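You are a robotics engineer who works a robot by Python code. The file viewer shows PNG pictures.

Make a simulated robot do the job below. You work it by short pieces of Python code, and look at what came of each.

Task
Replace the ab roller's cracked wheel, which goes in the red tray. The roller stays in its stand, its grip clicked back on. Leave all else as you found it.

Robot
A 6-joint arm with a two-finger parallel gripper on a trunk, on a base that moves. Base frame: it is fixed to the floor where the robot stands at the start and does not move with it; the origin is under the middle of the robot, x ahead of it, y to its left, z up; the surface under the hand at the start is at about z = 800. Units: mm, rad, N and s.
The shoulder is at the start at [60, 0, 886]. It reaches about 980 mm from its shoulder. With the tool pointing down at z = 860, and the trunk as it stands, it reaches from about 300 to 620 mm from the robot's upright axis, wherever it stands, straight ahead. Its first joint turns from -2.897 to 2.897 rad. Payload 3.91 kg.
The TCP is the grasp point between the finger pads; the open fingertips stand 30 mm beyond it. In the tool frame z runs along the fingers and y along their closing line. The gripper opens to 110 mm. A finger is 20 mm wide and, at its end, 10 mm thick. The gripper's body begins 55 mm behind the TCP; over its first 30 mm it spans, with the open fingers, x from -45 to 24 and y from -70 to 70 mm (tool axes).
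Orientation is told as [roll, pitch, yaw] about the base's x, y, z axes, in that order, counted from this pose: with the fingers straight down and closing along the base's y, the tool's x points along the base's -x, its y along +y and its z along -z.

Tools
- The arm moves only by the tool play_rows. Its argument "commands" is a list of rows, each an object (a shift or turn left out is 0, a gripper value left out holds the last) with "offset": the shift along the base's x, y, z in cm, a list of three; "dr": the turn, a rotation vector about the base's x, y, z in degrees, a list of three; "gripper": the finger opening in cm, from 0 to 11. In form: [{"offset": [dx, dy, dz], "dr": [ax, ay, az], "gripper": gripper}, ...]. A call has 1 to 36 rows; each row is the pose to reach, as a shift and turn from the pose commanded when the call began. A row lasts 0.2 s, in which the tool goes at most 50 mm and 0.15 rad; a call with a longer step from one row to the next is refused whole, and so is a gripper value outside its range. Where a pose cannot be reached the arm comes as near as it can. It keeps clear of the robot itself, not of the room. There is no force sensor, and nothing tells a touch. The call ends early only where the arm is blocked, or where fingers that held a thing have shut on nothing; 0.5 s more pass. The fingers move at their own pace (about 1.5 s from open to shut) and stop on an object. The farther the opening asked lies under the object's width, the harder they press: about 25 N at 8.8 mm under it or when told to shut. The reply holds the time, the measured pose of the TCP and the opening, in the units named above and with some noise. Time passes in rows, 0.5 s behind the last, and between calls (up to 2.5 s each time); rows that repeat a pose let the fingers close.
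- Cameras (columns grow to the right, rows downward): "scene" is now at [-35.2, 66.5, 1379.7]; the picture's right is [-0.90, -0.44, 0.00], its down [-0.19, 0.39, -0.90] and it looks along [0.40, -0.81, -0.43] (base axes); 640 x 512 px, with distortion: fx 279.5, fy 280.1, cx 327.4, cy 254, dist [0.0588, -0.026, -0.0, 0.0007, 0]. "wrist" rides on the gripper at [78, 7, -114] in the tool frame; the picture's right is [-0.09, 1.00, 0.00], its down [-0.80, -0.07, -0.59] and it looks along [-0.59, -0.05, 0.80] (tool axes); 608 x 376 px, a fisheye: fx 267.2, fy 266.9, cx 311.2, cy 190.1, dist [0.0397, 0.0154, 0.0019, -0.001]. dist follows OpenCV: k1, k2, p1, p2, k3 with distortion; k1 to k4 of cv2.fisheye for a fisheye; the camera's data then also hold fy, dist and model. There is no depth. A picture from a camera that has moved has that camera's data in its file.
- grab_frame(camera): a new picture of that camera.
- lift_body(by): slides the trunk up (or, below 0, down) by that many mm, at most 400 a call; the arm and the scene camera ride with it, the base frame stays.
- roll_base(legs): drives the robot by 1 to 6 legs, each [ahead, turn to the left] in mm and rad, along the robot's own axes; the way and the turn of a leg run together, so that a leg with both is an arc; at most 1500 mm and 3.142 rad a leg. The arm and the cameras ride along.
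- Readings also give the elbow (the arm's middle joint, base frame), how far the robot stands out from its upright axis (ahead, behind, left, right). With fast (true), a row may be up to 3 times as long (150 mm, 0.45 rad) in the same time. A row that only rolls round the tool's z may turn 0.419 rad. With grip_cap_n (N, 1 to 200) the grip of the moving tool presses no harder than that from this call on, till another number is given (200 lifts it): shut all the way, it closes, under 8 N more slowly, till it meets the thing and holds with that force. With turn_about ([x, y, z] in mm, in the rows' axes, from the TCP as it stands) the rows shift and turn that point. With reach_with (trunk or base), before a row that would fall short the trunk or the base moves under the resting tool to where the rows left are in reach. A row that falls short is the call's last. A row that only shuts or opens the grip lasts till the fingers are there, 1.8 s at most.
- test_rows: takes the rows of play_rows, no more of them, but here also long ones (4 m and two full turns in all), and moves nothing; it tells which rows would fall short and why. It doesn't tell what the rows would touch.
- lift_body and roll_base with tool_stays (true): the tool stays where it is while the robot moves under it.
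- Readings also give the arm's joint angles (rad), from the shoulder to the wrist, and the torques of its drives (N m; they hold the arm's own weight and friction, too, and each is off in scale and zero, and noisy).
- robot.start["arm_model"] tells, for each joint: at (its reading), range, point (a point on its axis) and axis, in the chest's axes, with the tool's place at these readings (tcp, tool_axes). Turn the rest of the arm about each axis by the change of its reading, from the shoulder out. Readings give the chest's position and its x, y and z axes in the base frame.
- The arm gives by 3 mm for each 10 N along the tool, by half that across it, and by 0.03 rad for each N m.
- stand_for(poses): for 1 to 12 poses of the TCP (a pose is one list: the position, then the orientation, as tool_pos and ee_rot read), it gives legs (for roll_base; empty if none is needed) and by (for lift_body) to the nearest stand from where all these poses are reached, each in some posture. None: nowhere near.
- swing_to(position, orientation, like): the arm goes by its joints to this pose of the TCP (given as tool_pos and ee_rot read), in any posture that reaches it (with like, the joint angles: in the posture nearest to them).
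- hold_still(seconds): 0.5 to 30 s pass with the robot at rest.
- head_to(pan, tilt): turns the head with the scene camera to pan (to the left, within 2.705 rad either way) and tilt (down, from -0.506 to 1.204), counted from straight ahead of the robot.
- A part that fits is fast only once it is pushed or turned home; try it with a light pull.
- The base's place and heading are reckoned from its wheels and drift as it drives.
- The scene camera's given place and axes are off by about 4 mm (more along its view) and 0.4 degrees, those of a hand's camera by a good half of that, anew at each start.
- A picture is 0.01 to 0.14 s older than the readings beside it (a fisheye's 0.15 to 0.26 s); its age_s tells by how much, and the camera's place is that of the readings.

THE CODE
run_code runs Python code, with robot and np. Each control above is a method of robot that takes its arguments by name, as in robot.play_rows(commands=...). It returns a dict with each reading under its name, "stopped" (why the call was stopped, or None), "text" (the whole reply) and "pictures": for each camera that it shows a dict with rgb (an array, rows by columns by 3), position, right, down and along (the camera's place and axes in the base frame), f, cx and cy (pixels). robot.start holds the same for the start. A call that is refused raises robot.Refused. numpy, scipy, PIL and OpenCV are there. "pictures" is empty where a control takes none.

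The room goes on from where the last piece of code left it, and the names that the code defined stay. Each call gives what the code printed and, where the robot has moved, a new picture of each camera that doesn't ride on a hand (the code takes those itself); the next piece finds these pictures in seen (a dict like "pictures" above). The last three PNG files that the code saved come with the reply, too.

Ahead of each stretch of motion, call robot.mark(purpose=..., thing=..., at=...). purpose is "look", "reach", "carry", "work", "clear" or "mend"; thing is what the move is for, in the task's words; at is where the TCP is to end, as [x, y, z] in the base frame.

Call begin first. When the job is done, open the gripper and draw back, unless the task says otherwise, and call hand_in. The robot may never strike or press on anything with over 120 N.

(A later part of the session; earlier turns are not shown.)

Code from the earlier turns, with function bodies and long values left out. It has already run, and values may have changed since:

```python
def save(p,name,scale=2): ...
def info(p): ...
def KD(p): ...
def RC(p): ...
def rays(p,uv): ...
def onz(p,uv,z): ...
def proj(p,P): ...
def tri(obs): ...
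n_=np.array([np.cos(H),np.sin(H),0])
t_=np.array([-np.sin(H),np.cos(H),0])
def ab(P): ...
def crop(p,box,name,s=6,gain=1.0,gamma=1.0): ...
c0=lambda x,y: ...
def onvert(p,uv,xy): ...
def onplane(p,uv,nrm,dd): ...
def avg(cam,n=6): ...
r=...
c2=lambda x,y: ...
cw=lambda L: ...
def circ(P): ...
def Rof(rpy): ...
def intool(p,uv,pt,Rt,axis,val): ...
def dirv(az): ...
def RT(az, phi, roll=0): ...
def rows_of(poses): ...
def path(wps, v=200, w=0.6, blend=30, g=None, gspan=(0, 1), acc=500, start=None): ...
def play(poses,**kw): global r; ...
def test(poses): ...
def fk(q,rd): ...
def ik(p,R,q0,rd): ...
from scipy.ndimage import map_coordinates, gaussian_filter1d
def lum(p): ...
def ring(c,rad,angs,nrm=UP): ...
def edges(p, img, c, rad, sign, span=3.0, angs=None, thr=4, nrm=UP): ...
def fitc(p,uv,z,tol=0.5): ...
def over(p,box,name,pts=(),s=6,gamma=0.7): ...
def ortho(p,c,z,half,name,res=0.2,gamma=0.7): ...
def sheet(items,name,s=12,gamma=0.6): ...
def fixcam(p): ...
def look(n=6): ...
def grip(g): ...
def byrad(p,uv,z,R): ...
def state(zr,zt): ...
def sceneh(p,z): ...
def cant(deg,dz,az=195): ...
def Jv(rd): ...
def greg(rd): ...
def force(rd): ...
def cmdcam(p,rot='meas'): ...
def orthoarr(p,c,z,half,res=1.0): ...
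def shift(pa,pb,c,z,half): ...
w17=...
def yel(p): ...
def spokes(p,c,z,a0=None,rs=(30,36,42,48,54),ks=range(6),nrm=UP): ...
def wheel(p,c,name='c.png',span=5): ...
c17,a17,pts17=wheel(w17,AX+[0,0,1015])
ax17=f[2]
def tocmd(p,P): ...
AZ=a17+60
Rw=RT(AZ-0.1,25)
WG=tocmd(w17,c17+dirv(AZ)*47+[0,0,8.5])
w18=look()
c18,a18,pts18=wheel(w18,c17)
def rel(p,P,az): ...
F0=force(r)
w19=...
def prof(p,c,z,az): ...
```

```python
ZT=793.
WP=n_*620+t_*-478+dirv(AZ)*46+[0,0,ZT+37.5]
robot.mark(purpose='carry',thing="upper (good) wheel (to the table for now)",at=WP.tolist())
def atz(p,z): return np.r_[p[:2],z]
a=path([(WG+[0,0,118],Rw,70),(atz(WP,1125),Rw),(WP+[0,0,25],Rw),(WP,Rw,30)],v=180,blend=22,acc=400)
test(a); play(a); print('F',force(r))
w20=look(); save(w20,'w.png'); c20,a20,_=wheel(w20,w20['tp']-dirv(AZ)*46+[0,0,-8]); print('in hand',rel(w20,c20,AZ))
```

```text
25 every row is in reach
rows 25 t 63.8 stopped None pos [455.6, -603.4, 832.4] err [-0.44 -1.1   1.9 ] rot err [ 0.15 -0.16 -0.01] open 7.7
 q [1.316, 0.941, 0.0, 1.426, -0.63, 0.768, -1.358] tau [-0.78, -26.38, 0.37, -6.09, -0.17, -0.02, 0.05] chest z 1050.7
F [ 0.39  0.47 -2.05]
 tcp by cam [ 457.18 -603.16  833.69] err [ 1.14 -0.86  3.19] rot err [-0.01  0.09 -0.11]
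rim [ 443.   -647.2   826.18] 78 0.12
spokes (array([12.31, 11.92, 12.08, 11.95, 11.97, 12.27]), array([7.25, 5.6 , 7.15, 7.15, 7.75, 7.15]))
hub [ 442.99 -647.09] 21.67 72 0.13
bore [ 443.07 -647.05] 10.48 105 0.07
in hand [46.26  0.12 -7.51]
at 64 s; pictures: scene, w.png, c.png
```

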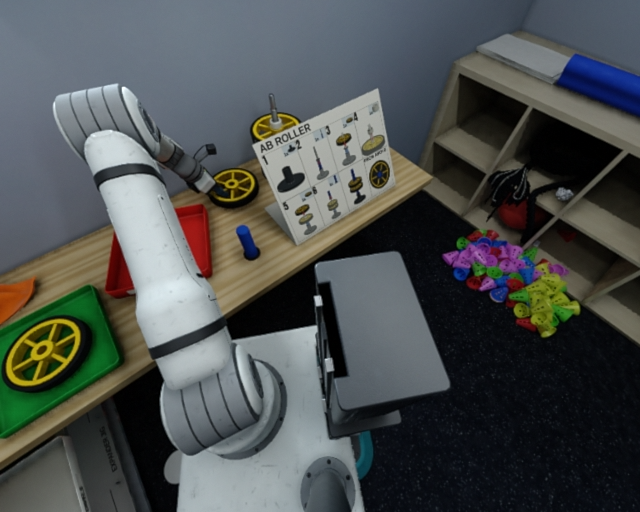

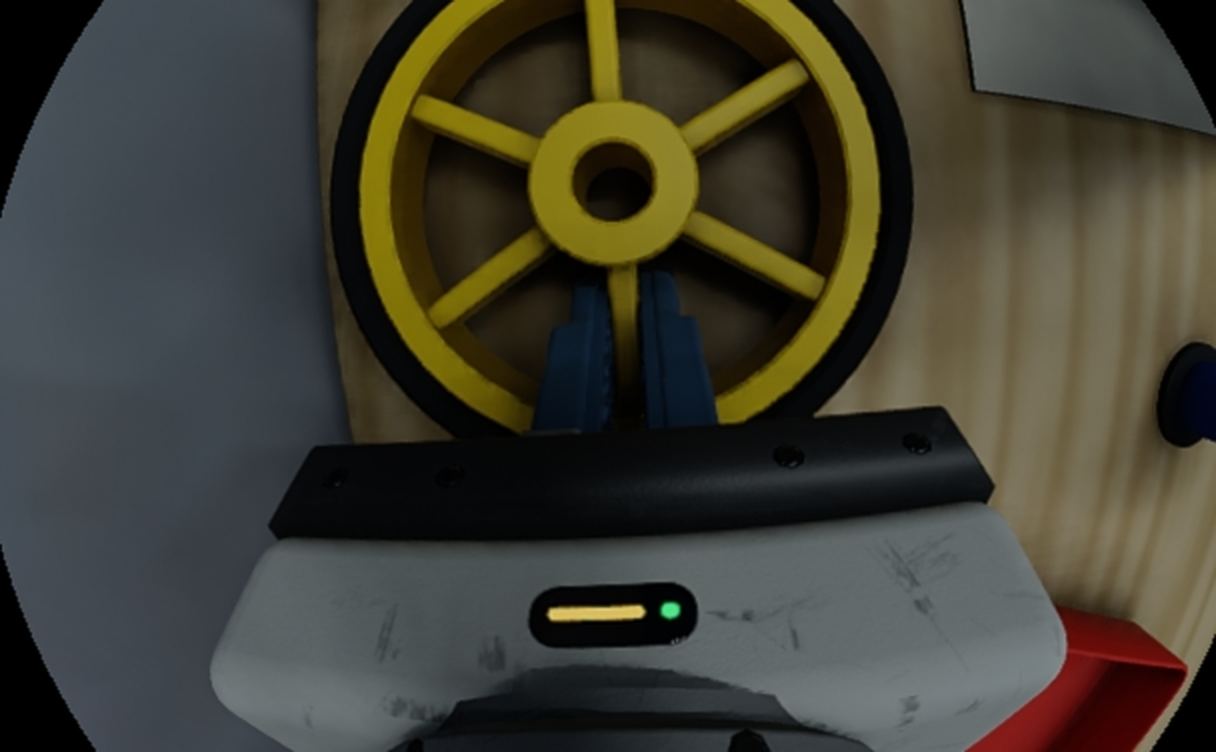

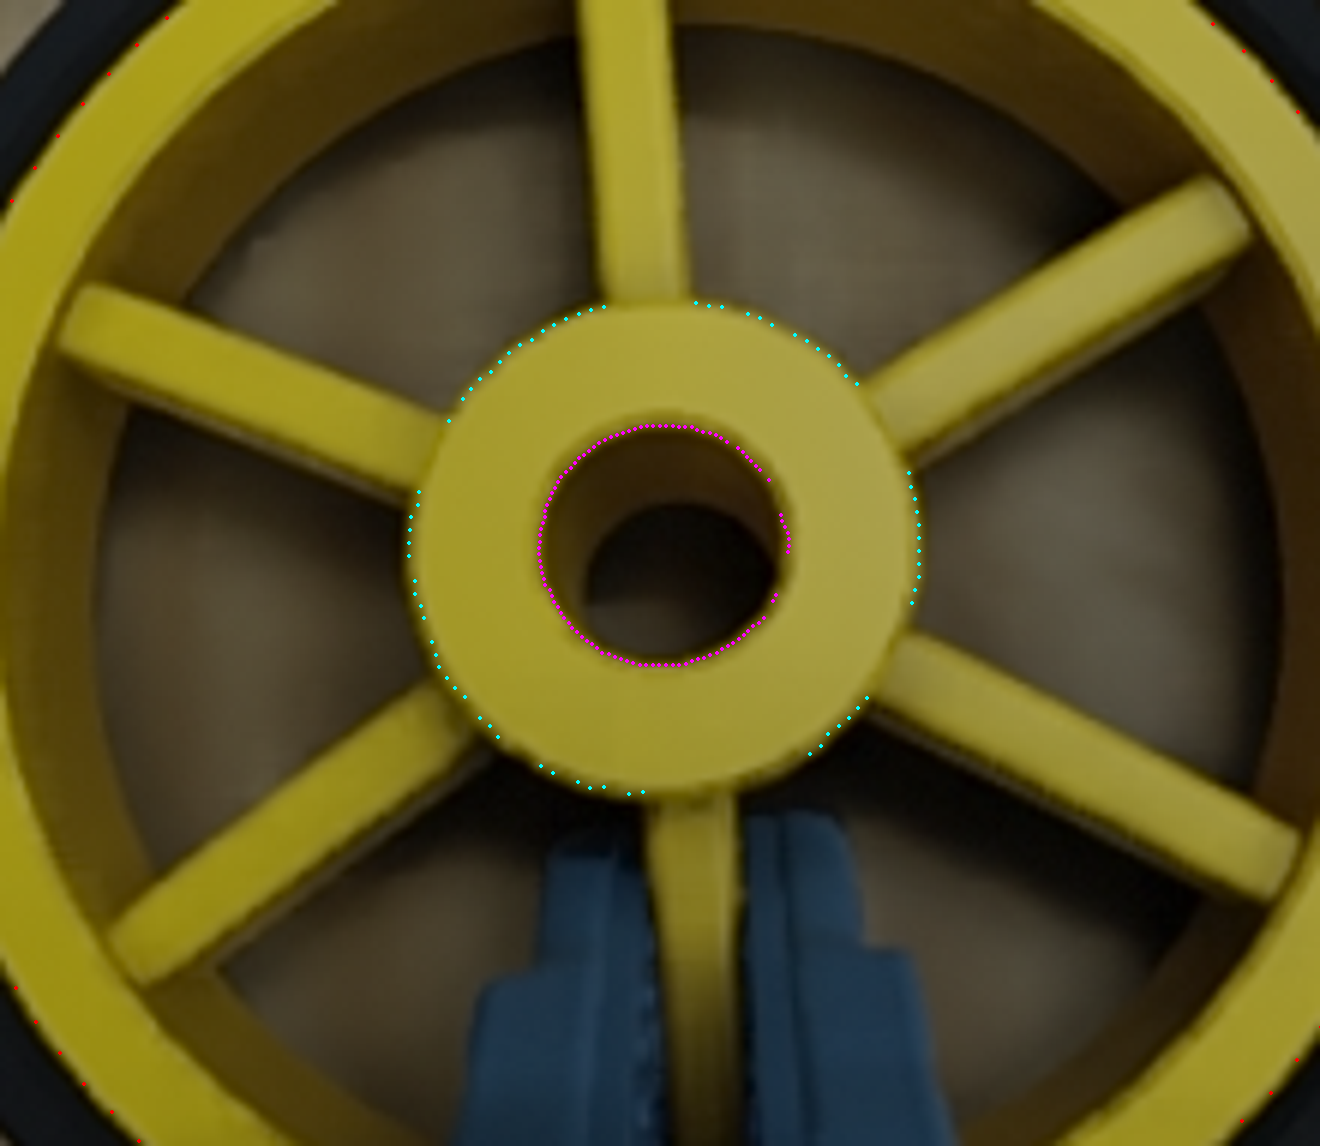

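```python
WP=WP+[0,0,1.8]; ZT=794.5
robot.mark(purpose='clear',thing="upper (good) wheel",at=(WP+[0,0,60]).tolist())
play([(WP,Rw,None),(WP,Rw,20)])
w21=look(); c21,a21,_=wheel(w21,w21['tp']-dirv(AZ)*46+[0,0,-8]); print('let go',rel(w21,c21,AZ))
assert r['opening']>17
Rs=RT(AZ,35)
AXC=atz(WG-dirv(AZ)*46.3,0); print('axle in commanded frame',AXC)
SG=AXC+[0,0,977.5]-Rs[:,2]*20
robot.mark(purpose='reach',thing="spacer between the wheels",at=SG.tolist())
a=path([(WP+[0,0,75],Rw,110),(SG+dirv(AZ)*95+[0,0,60],Rs),(SG+dirv(AZ)*20+[0,0,50],Rs)],v=190,blend=22,acc=400)
a=[(p,R,52 if p[2]>WP[2]+60 else None) for p,R,g in a]
print([ab(p)[0][1:] for p,R,g in a])
play(a); w22=look(); save(w22,'w.png'); c22,a22,_=wheel(w22,AXC+[0,0,955.5])
```

```text
rows 2 t 64.8 stopped None pos [455.4, -603.0, 832.7] err [-0.64 -0.7   0.4 ] rot err [-0.01 -0.1   0.16] open 19.6
 q [1.316, 0.939, 0.0, 1.429, -0.63, 0.766, -1.356] tau [-0.52, -26.92, 0.53, -7.08, -0.29, 0.11, 0.02] chest z 1050.6
 tcp by cam [ 457.06 -602.73  833.99] err [ 1.02 -0.43  1.69] rot err [-0.    0.09 -0.07]
rim [ 442.82 -646.62  825.9 ] 78 0.11
spokes (array([12.27, 12.09, 12.16, 11.97, 12.  , 12.27]), array([7.25, 6.95, 7.15, 7.25, 7.75, 7.15]))
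hub [ 442.88 -646.5 ] 21.69 75 0.1
bore [ 442.88 -646.54] 10.47 112 0.07
let go [46.14  0.22 -8.1 ]
axle in commanded frame [ 373.38 -830.34    0.  ]
[array([-432.,  840.]), array([-432.,  860.]), array([-432.,  881.]), array([-435.,  902.]), array([-448.,  925.]), array([-473.,  951.]), array([-498.,  978.]), array([-523., 1005.]), array([-548., 1032.]), array([-578., 1051.]), array([-613., 1048.]), array([-636., 1045.]), array([-643., 1044.])]
rows 13 t 67.9 stopped None pos [382.0, -801.8, 1044.6] err [-0.95 -1.44  0.72] rot err [0.29 0.01 0.06] open 51.6
 q [1.578, 0.846, 0.0, 1.031, -0.618, 1.033, -1.819] tau [-0.45, -28.39, 0.45, -8.59, -0.52, -0.23, 0.07] chest z 1050.6
 tcp by cam [ 384.15 -800.83 1044.15] err [ 1.19 -0.47  0.27] rot err [ 0.26  0.11 -0.04]
rim [ 374.79 -831.93  958.47] 74 0.12
spokes (array([14.89, 12.55, 12.38, 12.06, 12.11, 12.45]), array([8.9 , 7.45, 7.25, 7.15, 6.85, 7.2 ]))
hub [ 375.1  -831.96] 22.17 38 0.11
bore [ 374.73 -835.63] 12.87 64 0.11
at 68 s; pictures: scene, w.png, c.png
```

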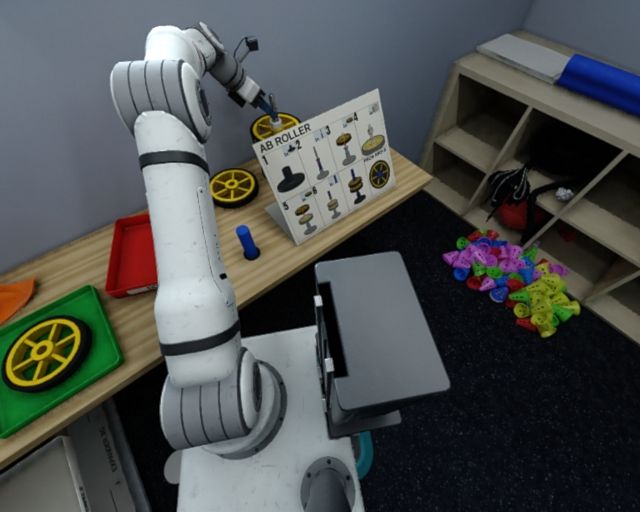

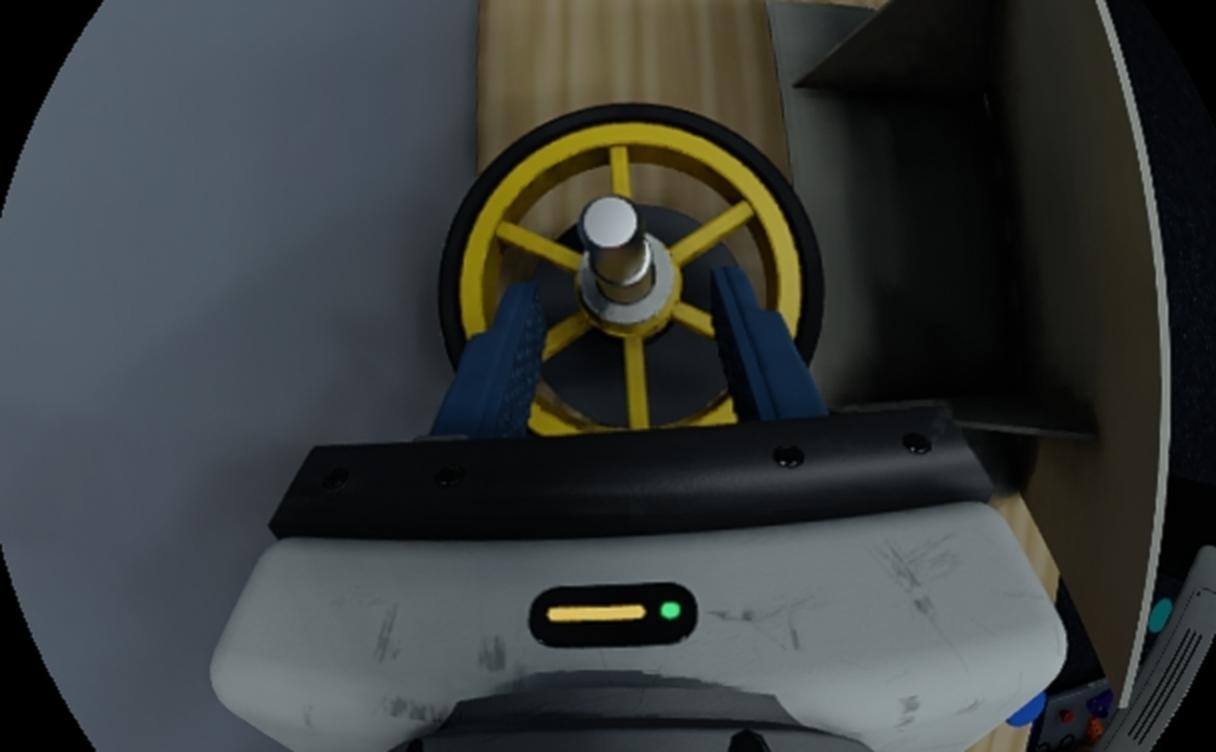

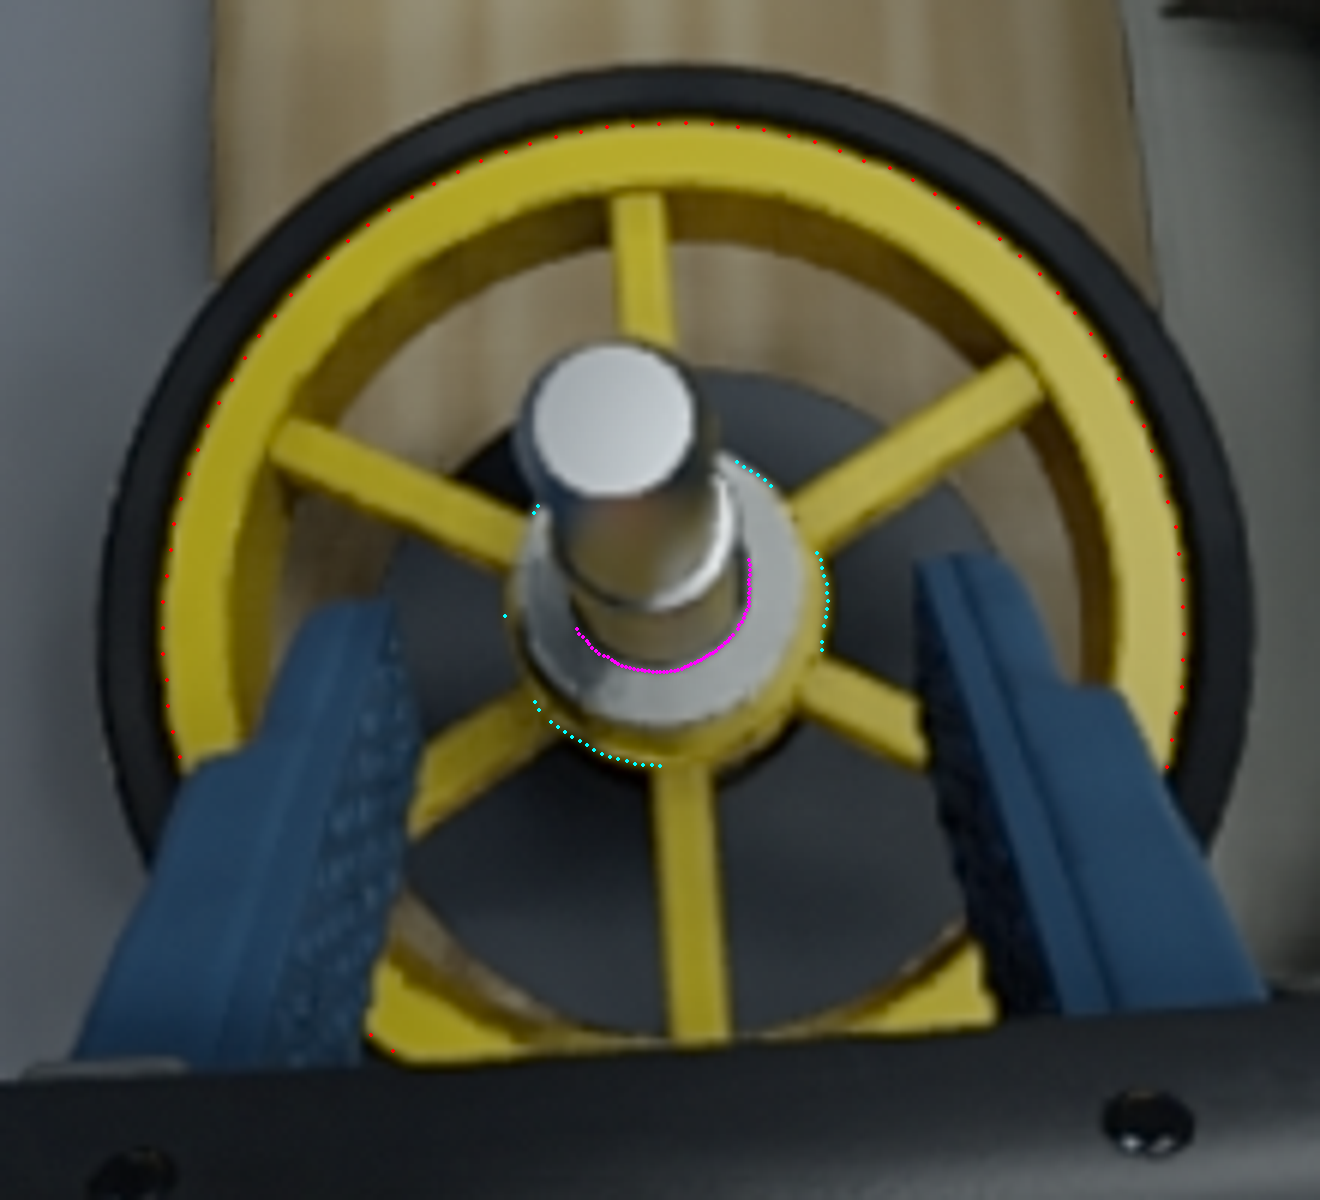

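```python
SG=atz(tocmd(w22,c22),979.5)-Rs[:,2]*20+dirv(AZ)*0.3
robot.mark(purpose='reach',thing="spacer between the wheels",at=SG.tolist())
play(path([(SG+[0,0,20],Rs),(SG,Rs)],v=70,acc=200,blend=10)); F0=force(r); print(F0)
w23=look(); c23,a23,_=wheel(w23,c22,'c2.png'); print('wheel from tcp',rel(w23,c23,AZ))
if abs(rel(w23,c23,AZ)[1])<1.2 and F0[2]>-2.5:
    play(grip(0)); w24=look(); over(w24,(250,90,380,220),'c.png',s=8)
```

```text
rows 6 t 69.4 stopped None pos [377.0, -820.9, 995.9] err [-0.18 -0.66  0.02] rot err [0.24 0.02 0.06] open 51.6
 q [1.602, 0.918, 0.0, 1.026, -0.641, 0.965, -1.794] tau [-0.43, -29.08, 0.43, -8.4, -0.55, -0.21, 0.04] chest z 1050.6
[ 0.13 -0.04 -0.19]
 tcp by cam [ 376.47 -820.54  995.95] err [-0.71 -0.3   0.07] rot err [ 0.17  0.19 -0.01]
rim [ 373.39 -831.63  955.18] 75 0.11
spokes (array([12.31, 12.88, 11.67, 12.91, 12.24, 11.25]), array([7.15, 7.6 , 6.2 , 6.8 , 7.3 , 7.1 ]))
hub [ 373.61 -831.83] 21.97 39 0.13
bore [ 373.86 -833.38] 12.87 48 0.09
wheel from tcp [ 11.49  -0.45 -40.77]
rows 1 t 70.4 stopped None pos [376.9, -820.9, 995.8] err [-0.28 -0.66 -0.08] rot err [0.24 0.02 0.06] open 43.9
 q [1.602, 0.918, 0.0, 1.026, -0.641, 0.965, -1.794] tau [-0.23, -28.59, 0.37, -8.51, -0.43, -0.15, 0.03] chest z 1050.6
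 tcp by cam [ 376.42 -820.56  995.95] err [-0.76 -0.31  0.07] rot err [ 0.16  0.16 -0.01]
at 70 s; pictures: scene, c2.png, c.png
```

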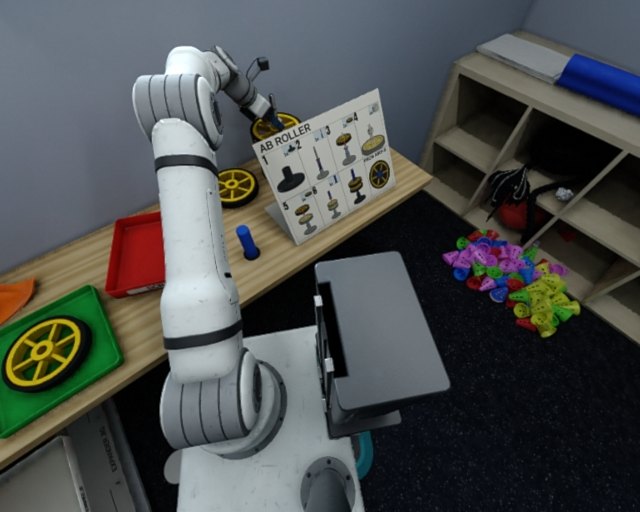

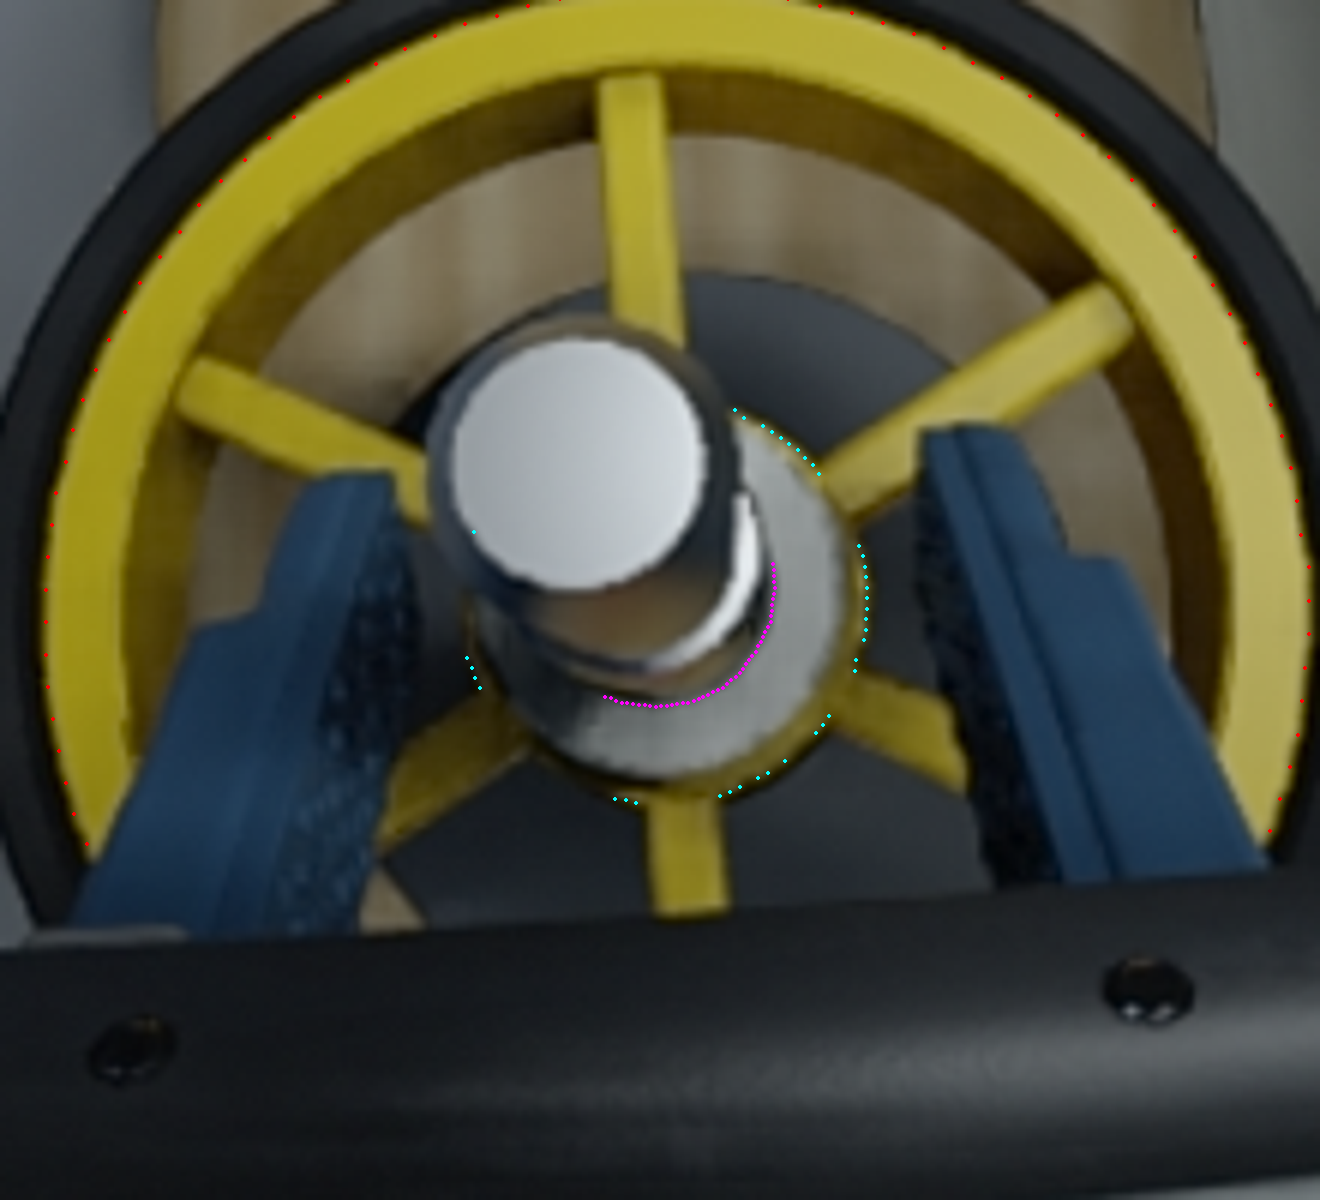

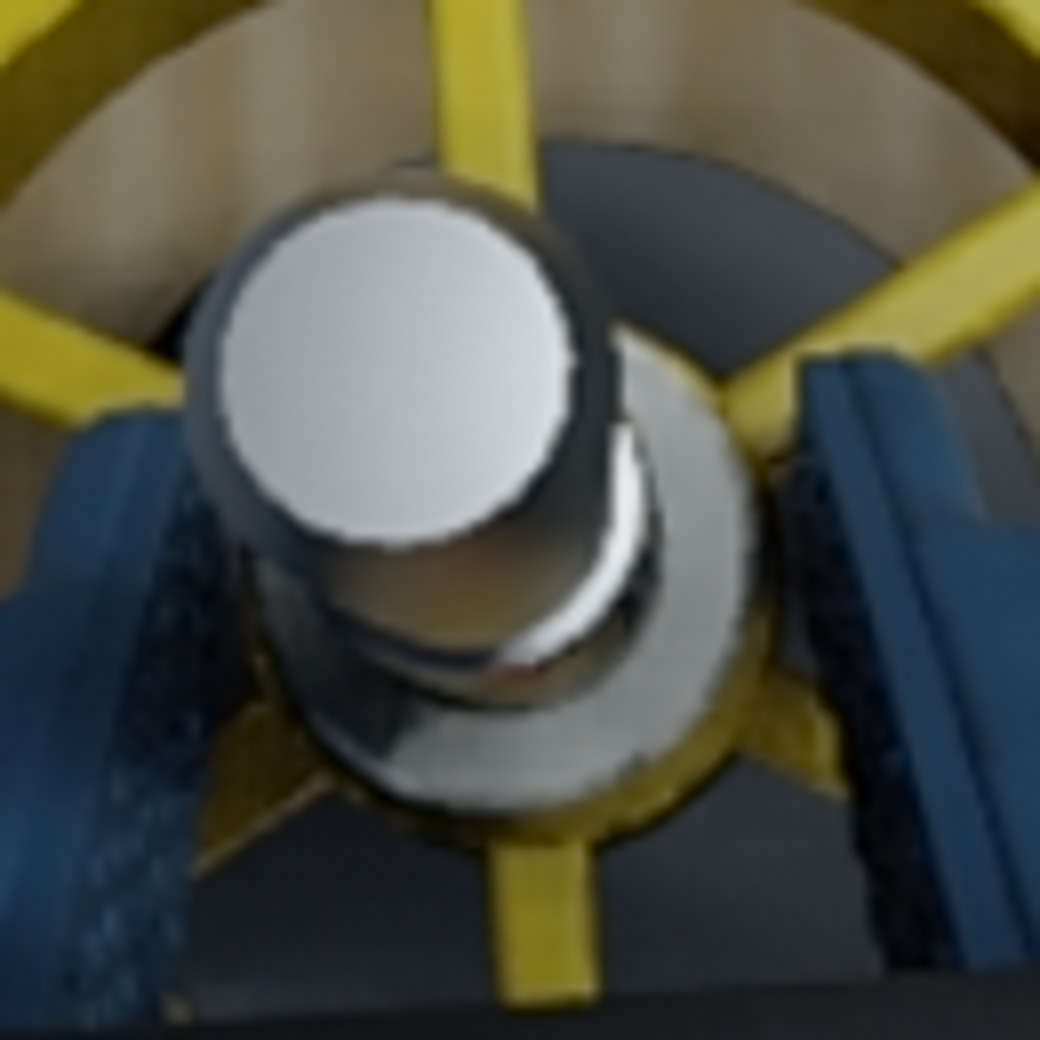

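```python
w24b=look(); s24=avg('scene'); sheet([(w24,(250,90,380,220)),(w24b,(250,90,380,220))],'c.png',s=6,gamma=0.5); crop(s24,(240,80,310,150),'c2.png',14,gamma=0.7)
```

```text
tcp by cam [ 376.42 -820.56  995.95] err [-0.76 -0.31  0.07] rot err [ 0.16  0.16 -0.01]
at 70 s; pictures: c.png, c2.png
```

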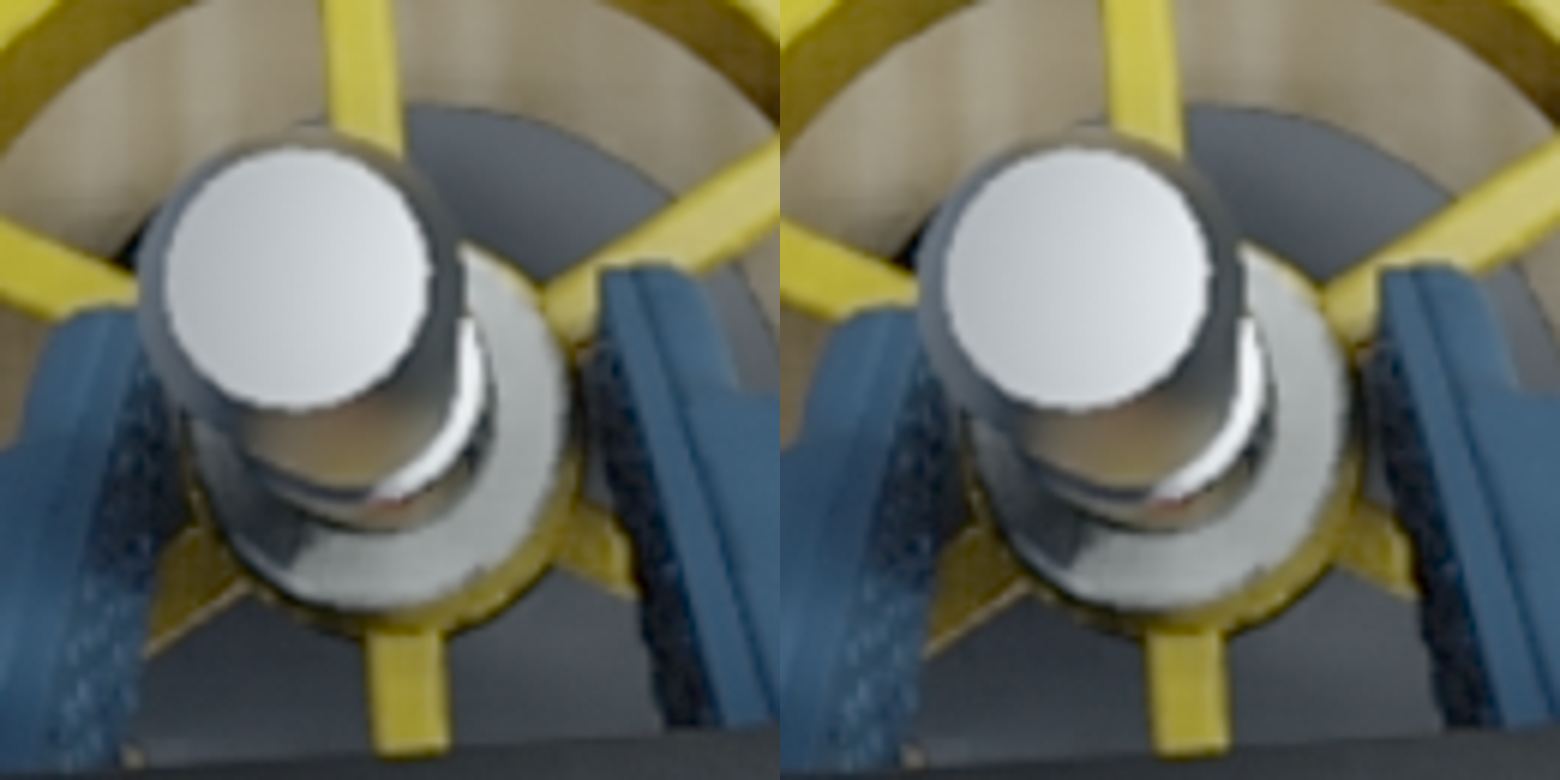

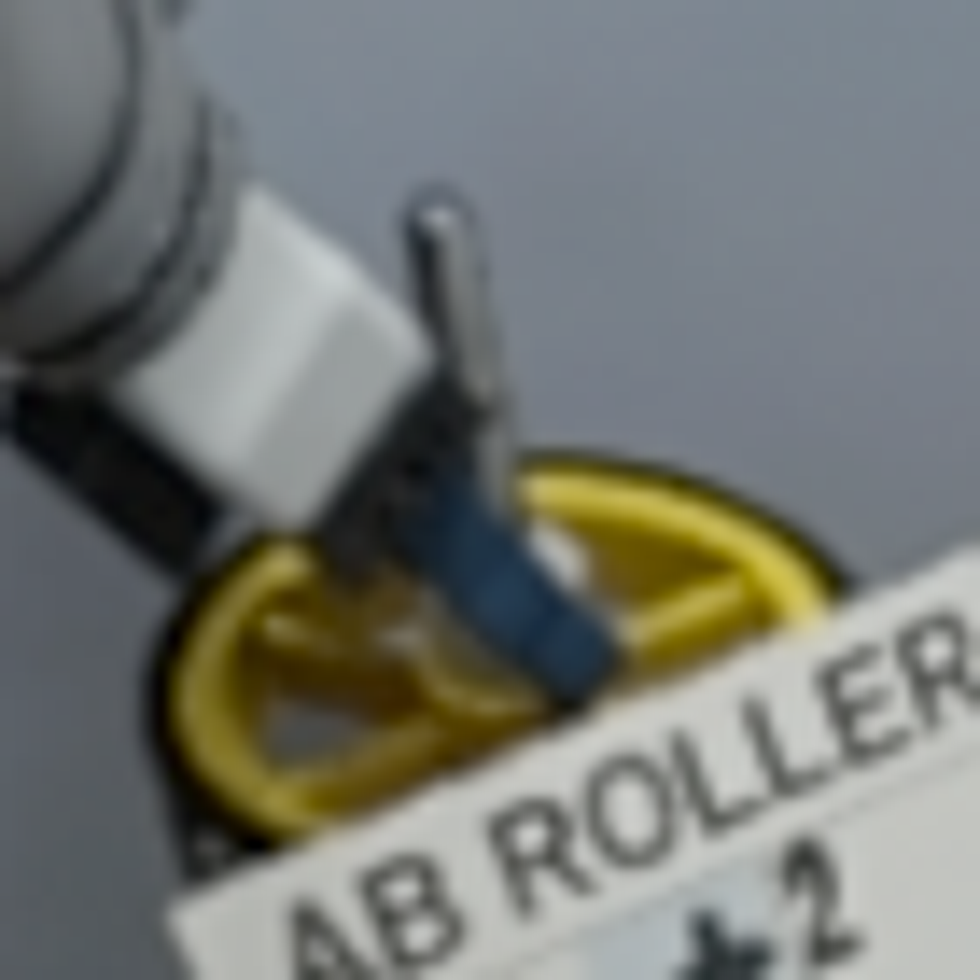

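```python
SG=SG+[0,0,4]
robot.mark(purpose='mend',thing="spacer (grip it 4 mm higher, above the hub)",at=SG.tolist())
play(grip(49))
play([(SG,Rs,None),(SG,Rs,None),(SG,Rs,0)]); print(force(r))
w25=look(); over(w25,(250,90,380,220),'c.png',s=8)
```

```text
rows 1 t 71.2 stopped None pos [376.9, -821.0, 995.6] err [-0.28 -0.76 -0.28] rot err [0.24 0.02 0.06] open 48.8
 q [1.602, 0.918, 0.0, 1.026, -0.641, 0.965, -1.794] tau [-0.25, -28.5, 0.24, -8.66, -0.47, -0.17, 0.03] chest z 1050.6
rows 3 t 72.7 stopped None pos [376.8, -821.0, 1000.5] err [-0.38 -0.76  0.62] rot err [0.24 0.02 0.06] open 35.0
 q [1.602, 0.916, 0.0, 1.019, -0.637, 0.972, -1.801] tau [-0.46, -28.8, 0.4, -8.4, -0.46, -0.18, 0.01] chest z 1050.6
[ 0.17  0.04 -0.5 ]
 tcp by cam [ 378.28 -820.31  999.36] err [ 1.1  -0.06 -0.52] rot err [0.22 0.06 0.03]
at 73 s; pictures: scene, c.png
```

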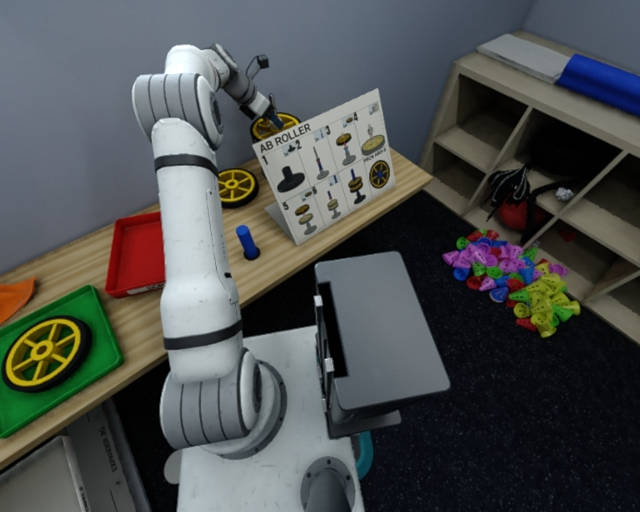

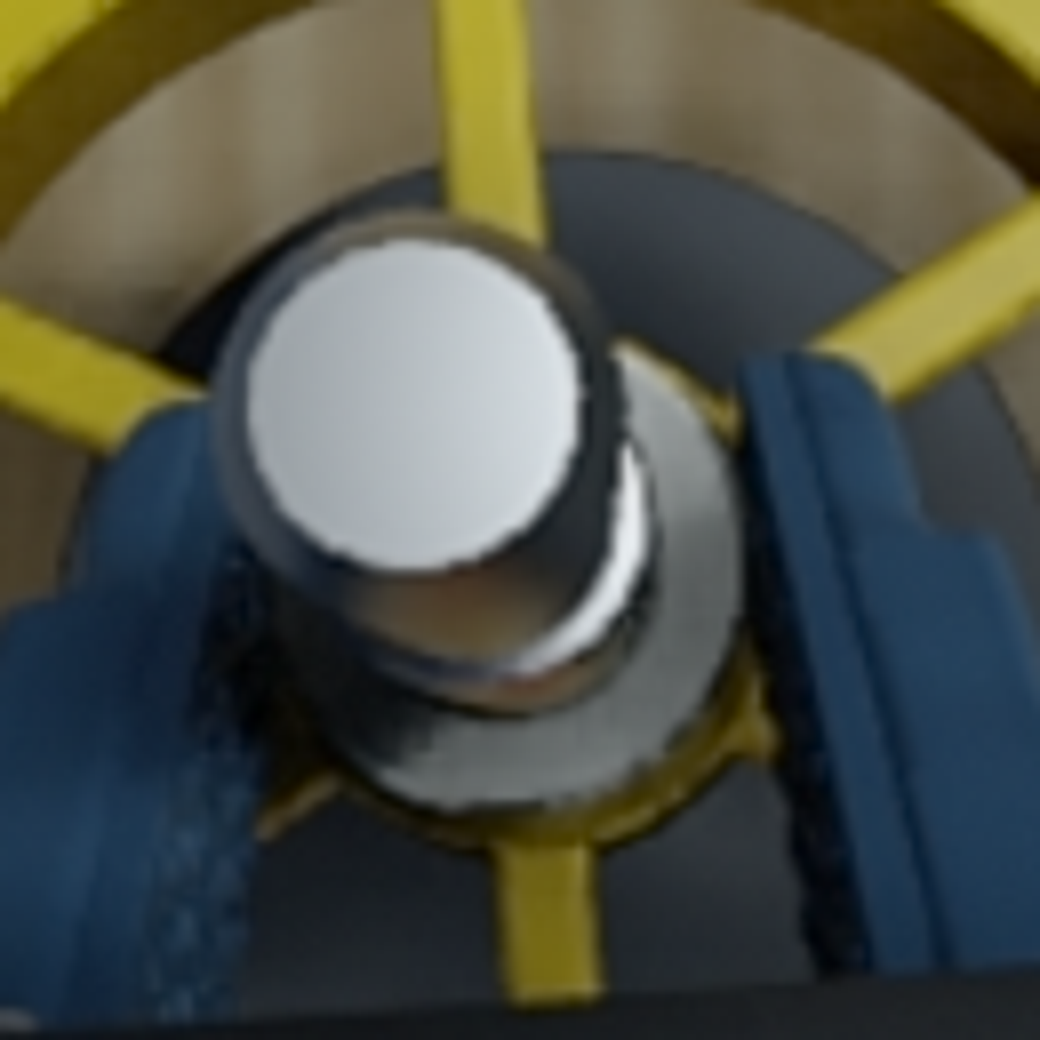

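```python
SP=n_*462+t_*-455+dirv(AZ)*11.5+[0,0,831]
robot.mark(purpose='carry',thing="spacer (off the axle, to the table for now)",at=SP.tolist())
a=path([(SG+[0,0,130],Rs,70),(n_*520+t_*-430+[0,0,1115],Rs),(atz(SP,1010)+t_*10,Rs),(SP+[0,0,40],Rs),(SP,Rs,45)],v=190,blend=22,acc=400)
print(np.array([np.r_[ab(p)[0],np.linalg.norm(p+Rs[:,2]*25-[266,-627,1066])] for p,R,g in a]))
test(a); play(a); print('F',force(r))
w26=look(); save(w26,'w.png'); over(w26,(250,90,380,220),'c.png',s=8)
```

```text
[[ 612.   -664.   1007.    245.89]
 [ 612.   -664.   1021.    241.83]
 [ 612.   -664.   1035.    238.49]
 [ 612.   -664.   1049.    235.9 ]
 [ 612.   -664.   1062.    234.09]
 [ 612.   -664.   1076.    233.08]
 [ 612.   -664.   1090.    232.87]
 [ 612.   -664.   1104.    233.47]
 [ 612.   -662.   1117.    233.65]
 [ 608.   -653.   1127.    226.18]
 [ 598.   -627.   1128.    202.06]
 [ 584.   -593.   1125.    170.64]
 [ 571.   -558.   1123.    141.92]
 [ 557.   -524.   1121.    118.07]
 [ 543.   -489.   1119.    102.53]
 [ 530.   -455.   1117.     99.31]
 [ 512.   -431.   1100.     95.85]
 [ 494.   -432.   1067.     85.08]
 [ 476.   -433.   1035.     89.64]
 [ 463.   -434.   1000.    109.72]
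 [ 462.   -437.    963.    139.54]
 [ 462.   -440.    926.    172.35]
 [ 462.   -442.    892.    203.45]
 [ 462.   -443.    873.    221.62]
 [ 462.   -443.    864.    230.3 ]
 [ 462.   -443.    855.    238.8 ]
 [ 462.   -444.    846.    247.36]
 [ 462.   -444.    837.    255.94]
 [ 462.   -444.    831.    262.07]]
29 every row is in reach
rows 29 t 79.0 stopped None pos [301.9, -566.5, 831.6] err [-0.47 -2.01  0.6 ] rot err [0.24 0.02 0.06] open 35.0
 q [1.358, 0.723, 0.0, 2.016, -1.265, 0.611, -0.717] tau [0.33, -21.02, 0.38, -4.55, -0.03, 0.43, -0.02] chest z 1050.7
F [-0.01 -2.22 -2.66]
 tcp by cam [ 303.6  -564.07  831.55] err [1.23 0.42 0.55] rot err [0.24 0.13 0.03]
at 79 s; pictures: scene, w.png, c.png
```

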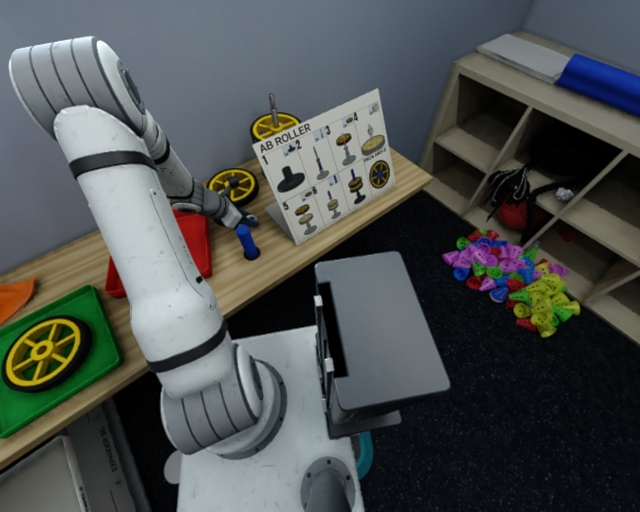

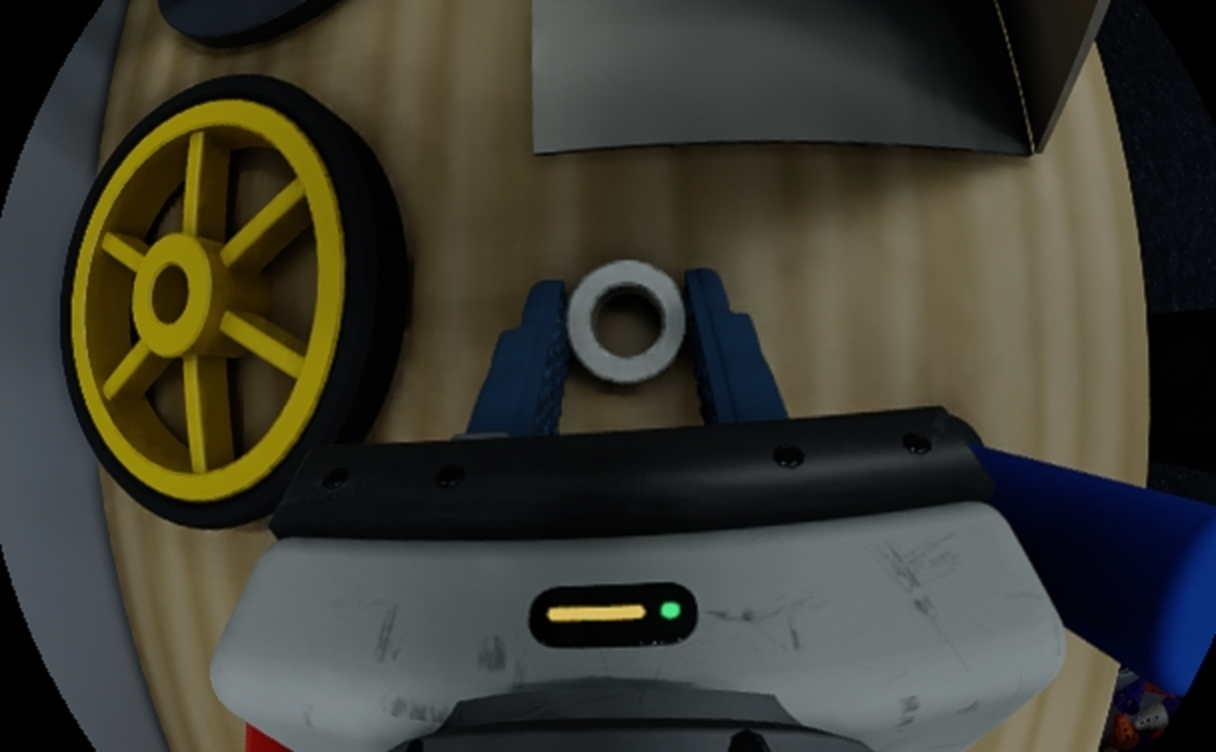

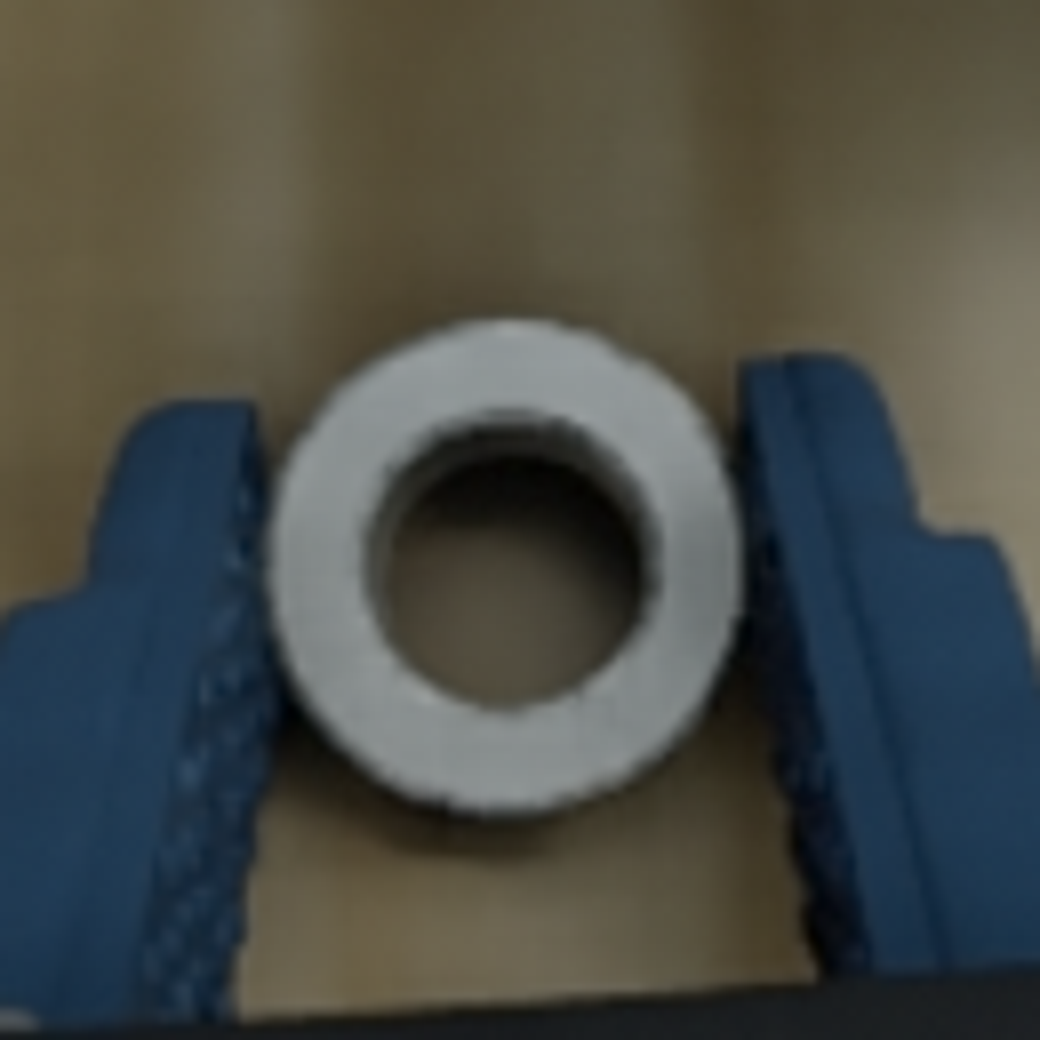

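```python
print('table',tri([(w26,(534/2-0.5,154/2-0.5)),(w20,(973/2-0.5,90/2-0.5))]))
e=edges(w26,lum(w26),onz(w26,[(84.5,146.5)],833)[0],10.8,1,2.5); f=fitc(w26,e,833,0.4); u1=proj(w26,np.r_[f[0],833]); u2=proj(w21,[442.88,-646.54,830.9]); print('hub top',tri([(w26,u1),(w21,u2)]))
e=edges(w26,lum(w26),c21,73.4,-1,5); f=fitc(w26,e,826,0.6); u1=proj(w26,np.r_[f[0],826]); u2=proj(w21,c21); print('rim top',tri([(w26,u1),(w21,u2)]),f[1],len(f[2]))
def spacer(p,c):
    e=edges(p,p['flt'][...,2],c,17.3,-1,4); f=fitc(p,e,c[2],0.3); return byrad(p,f[2],c[2],17.3),f[2]
cs,_=spacer(w26,w26['tp']-dirv(AZ)*11.5+[0,0,-16]); print('spacer top',cs,rel(w26,cs,AZ))
```

```text
table (array([ 307.95, -643.12,  795.58]), [0.2, 0.2])
hub top (array([ 442.93, -646.76,  828.63]), [0.2, 0.2])
rim top (array([ 442.9 , -646.7 ,  824.04]), [0.3, 0.3]) 72.83 115
spacer top [ 299.79 -574.91  816.69] [ 11.48   0.33 -14.86]
at 79 s; pictures: none, as the robot has not moved
```

```python
SP=SP+[0,0,0.4]
robot.mark(purpose='clear',thing="spacer",at=(SP+[0,0,60]).tolist())
play(grip(50))
w27=look(); cs2,_=spacer(w27,cs); SP_IN=rel(w27,cs2,AZ); print('spacer let go',SP_IN)
assert r['opening']>45
WL=WG-[0,0,56]
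robot.mark(purpose='reach',thing="cracked wheel",at=WL.tolist())
a=path([(SP+[0,0,70],Rs,130),(WL+dirv(AZ)*120-n_*15+[0,0,62],Rw),(WL+[0,0,48],Rw)],v=190,blend=25,acc=400)
a=[(p,R,20 if p[2]>SP[2]+50 else None) for p,R,g in a]
play(a); w28=look(); save(w28,'w.png'); c28,a28,_=wheel(w28,AXC+[0,0,956]); print(rel(w28,c28,AZ))
```

```text
rows 1 t 79.5 stopped None pos [301.8, -566.6, 831.4] err [-0.57 -2.11  0.4 ] rot err [0.24 0.02 0.06] open 50.0
 q [1.358, 0.724, 0.0, 2.016, -1.265, 0.611, -0.717] tau [-0.53, -21.19, 0.53, -4.72, -0.18, 0.52, 0.0] chest z 1050.6
 tcp by cam [ 303.6  -564.14  831.25] err [1.23 0.36 0.25] rot err [0.25 0.13 0.03]
spacer let go [ 11.41   0.26 -14.47]
rows 13 t 82.6 stopped None pos [387.3, -785.5, 1013.1] err [-0.16  0.73  0.58] rot err [ 0.03 -0.17  0.24] open 20.3
 q [1.597, 0.876, 0.0, 1.012, -0.428, 1.061, -1.925] tau [-0.71, -28.73, 0.42, -8.26, -0.42, -0.31, 0.1] chest z 1050.6
 tcp by cam [ 387.89 -785.19 1012.71] err [0.43 1.04 0.19] rot err [-0.02 -0.01  0.23]
rim [ 374.92 -831.2   958.37] 106 0.13
spokes (array([12.62, 12.64, 12.5 , 12.16, 12.11, 12.46]), array([7.35, 7.55, 7.  , 6.95, 6.95, 7.15]))
hub [ 375.05 -831.05] 21.9 55 0.12
bore [ 375.38 -831.5 ] 11.79 55 0.09
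[ 47.77  -1.63 -54.34]
at 83 s; pictures: scene, w.png, c.png
```

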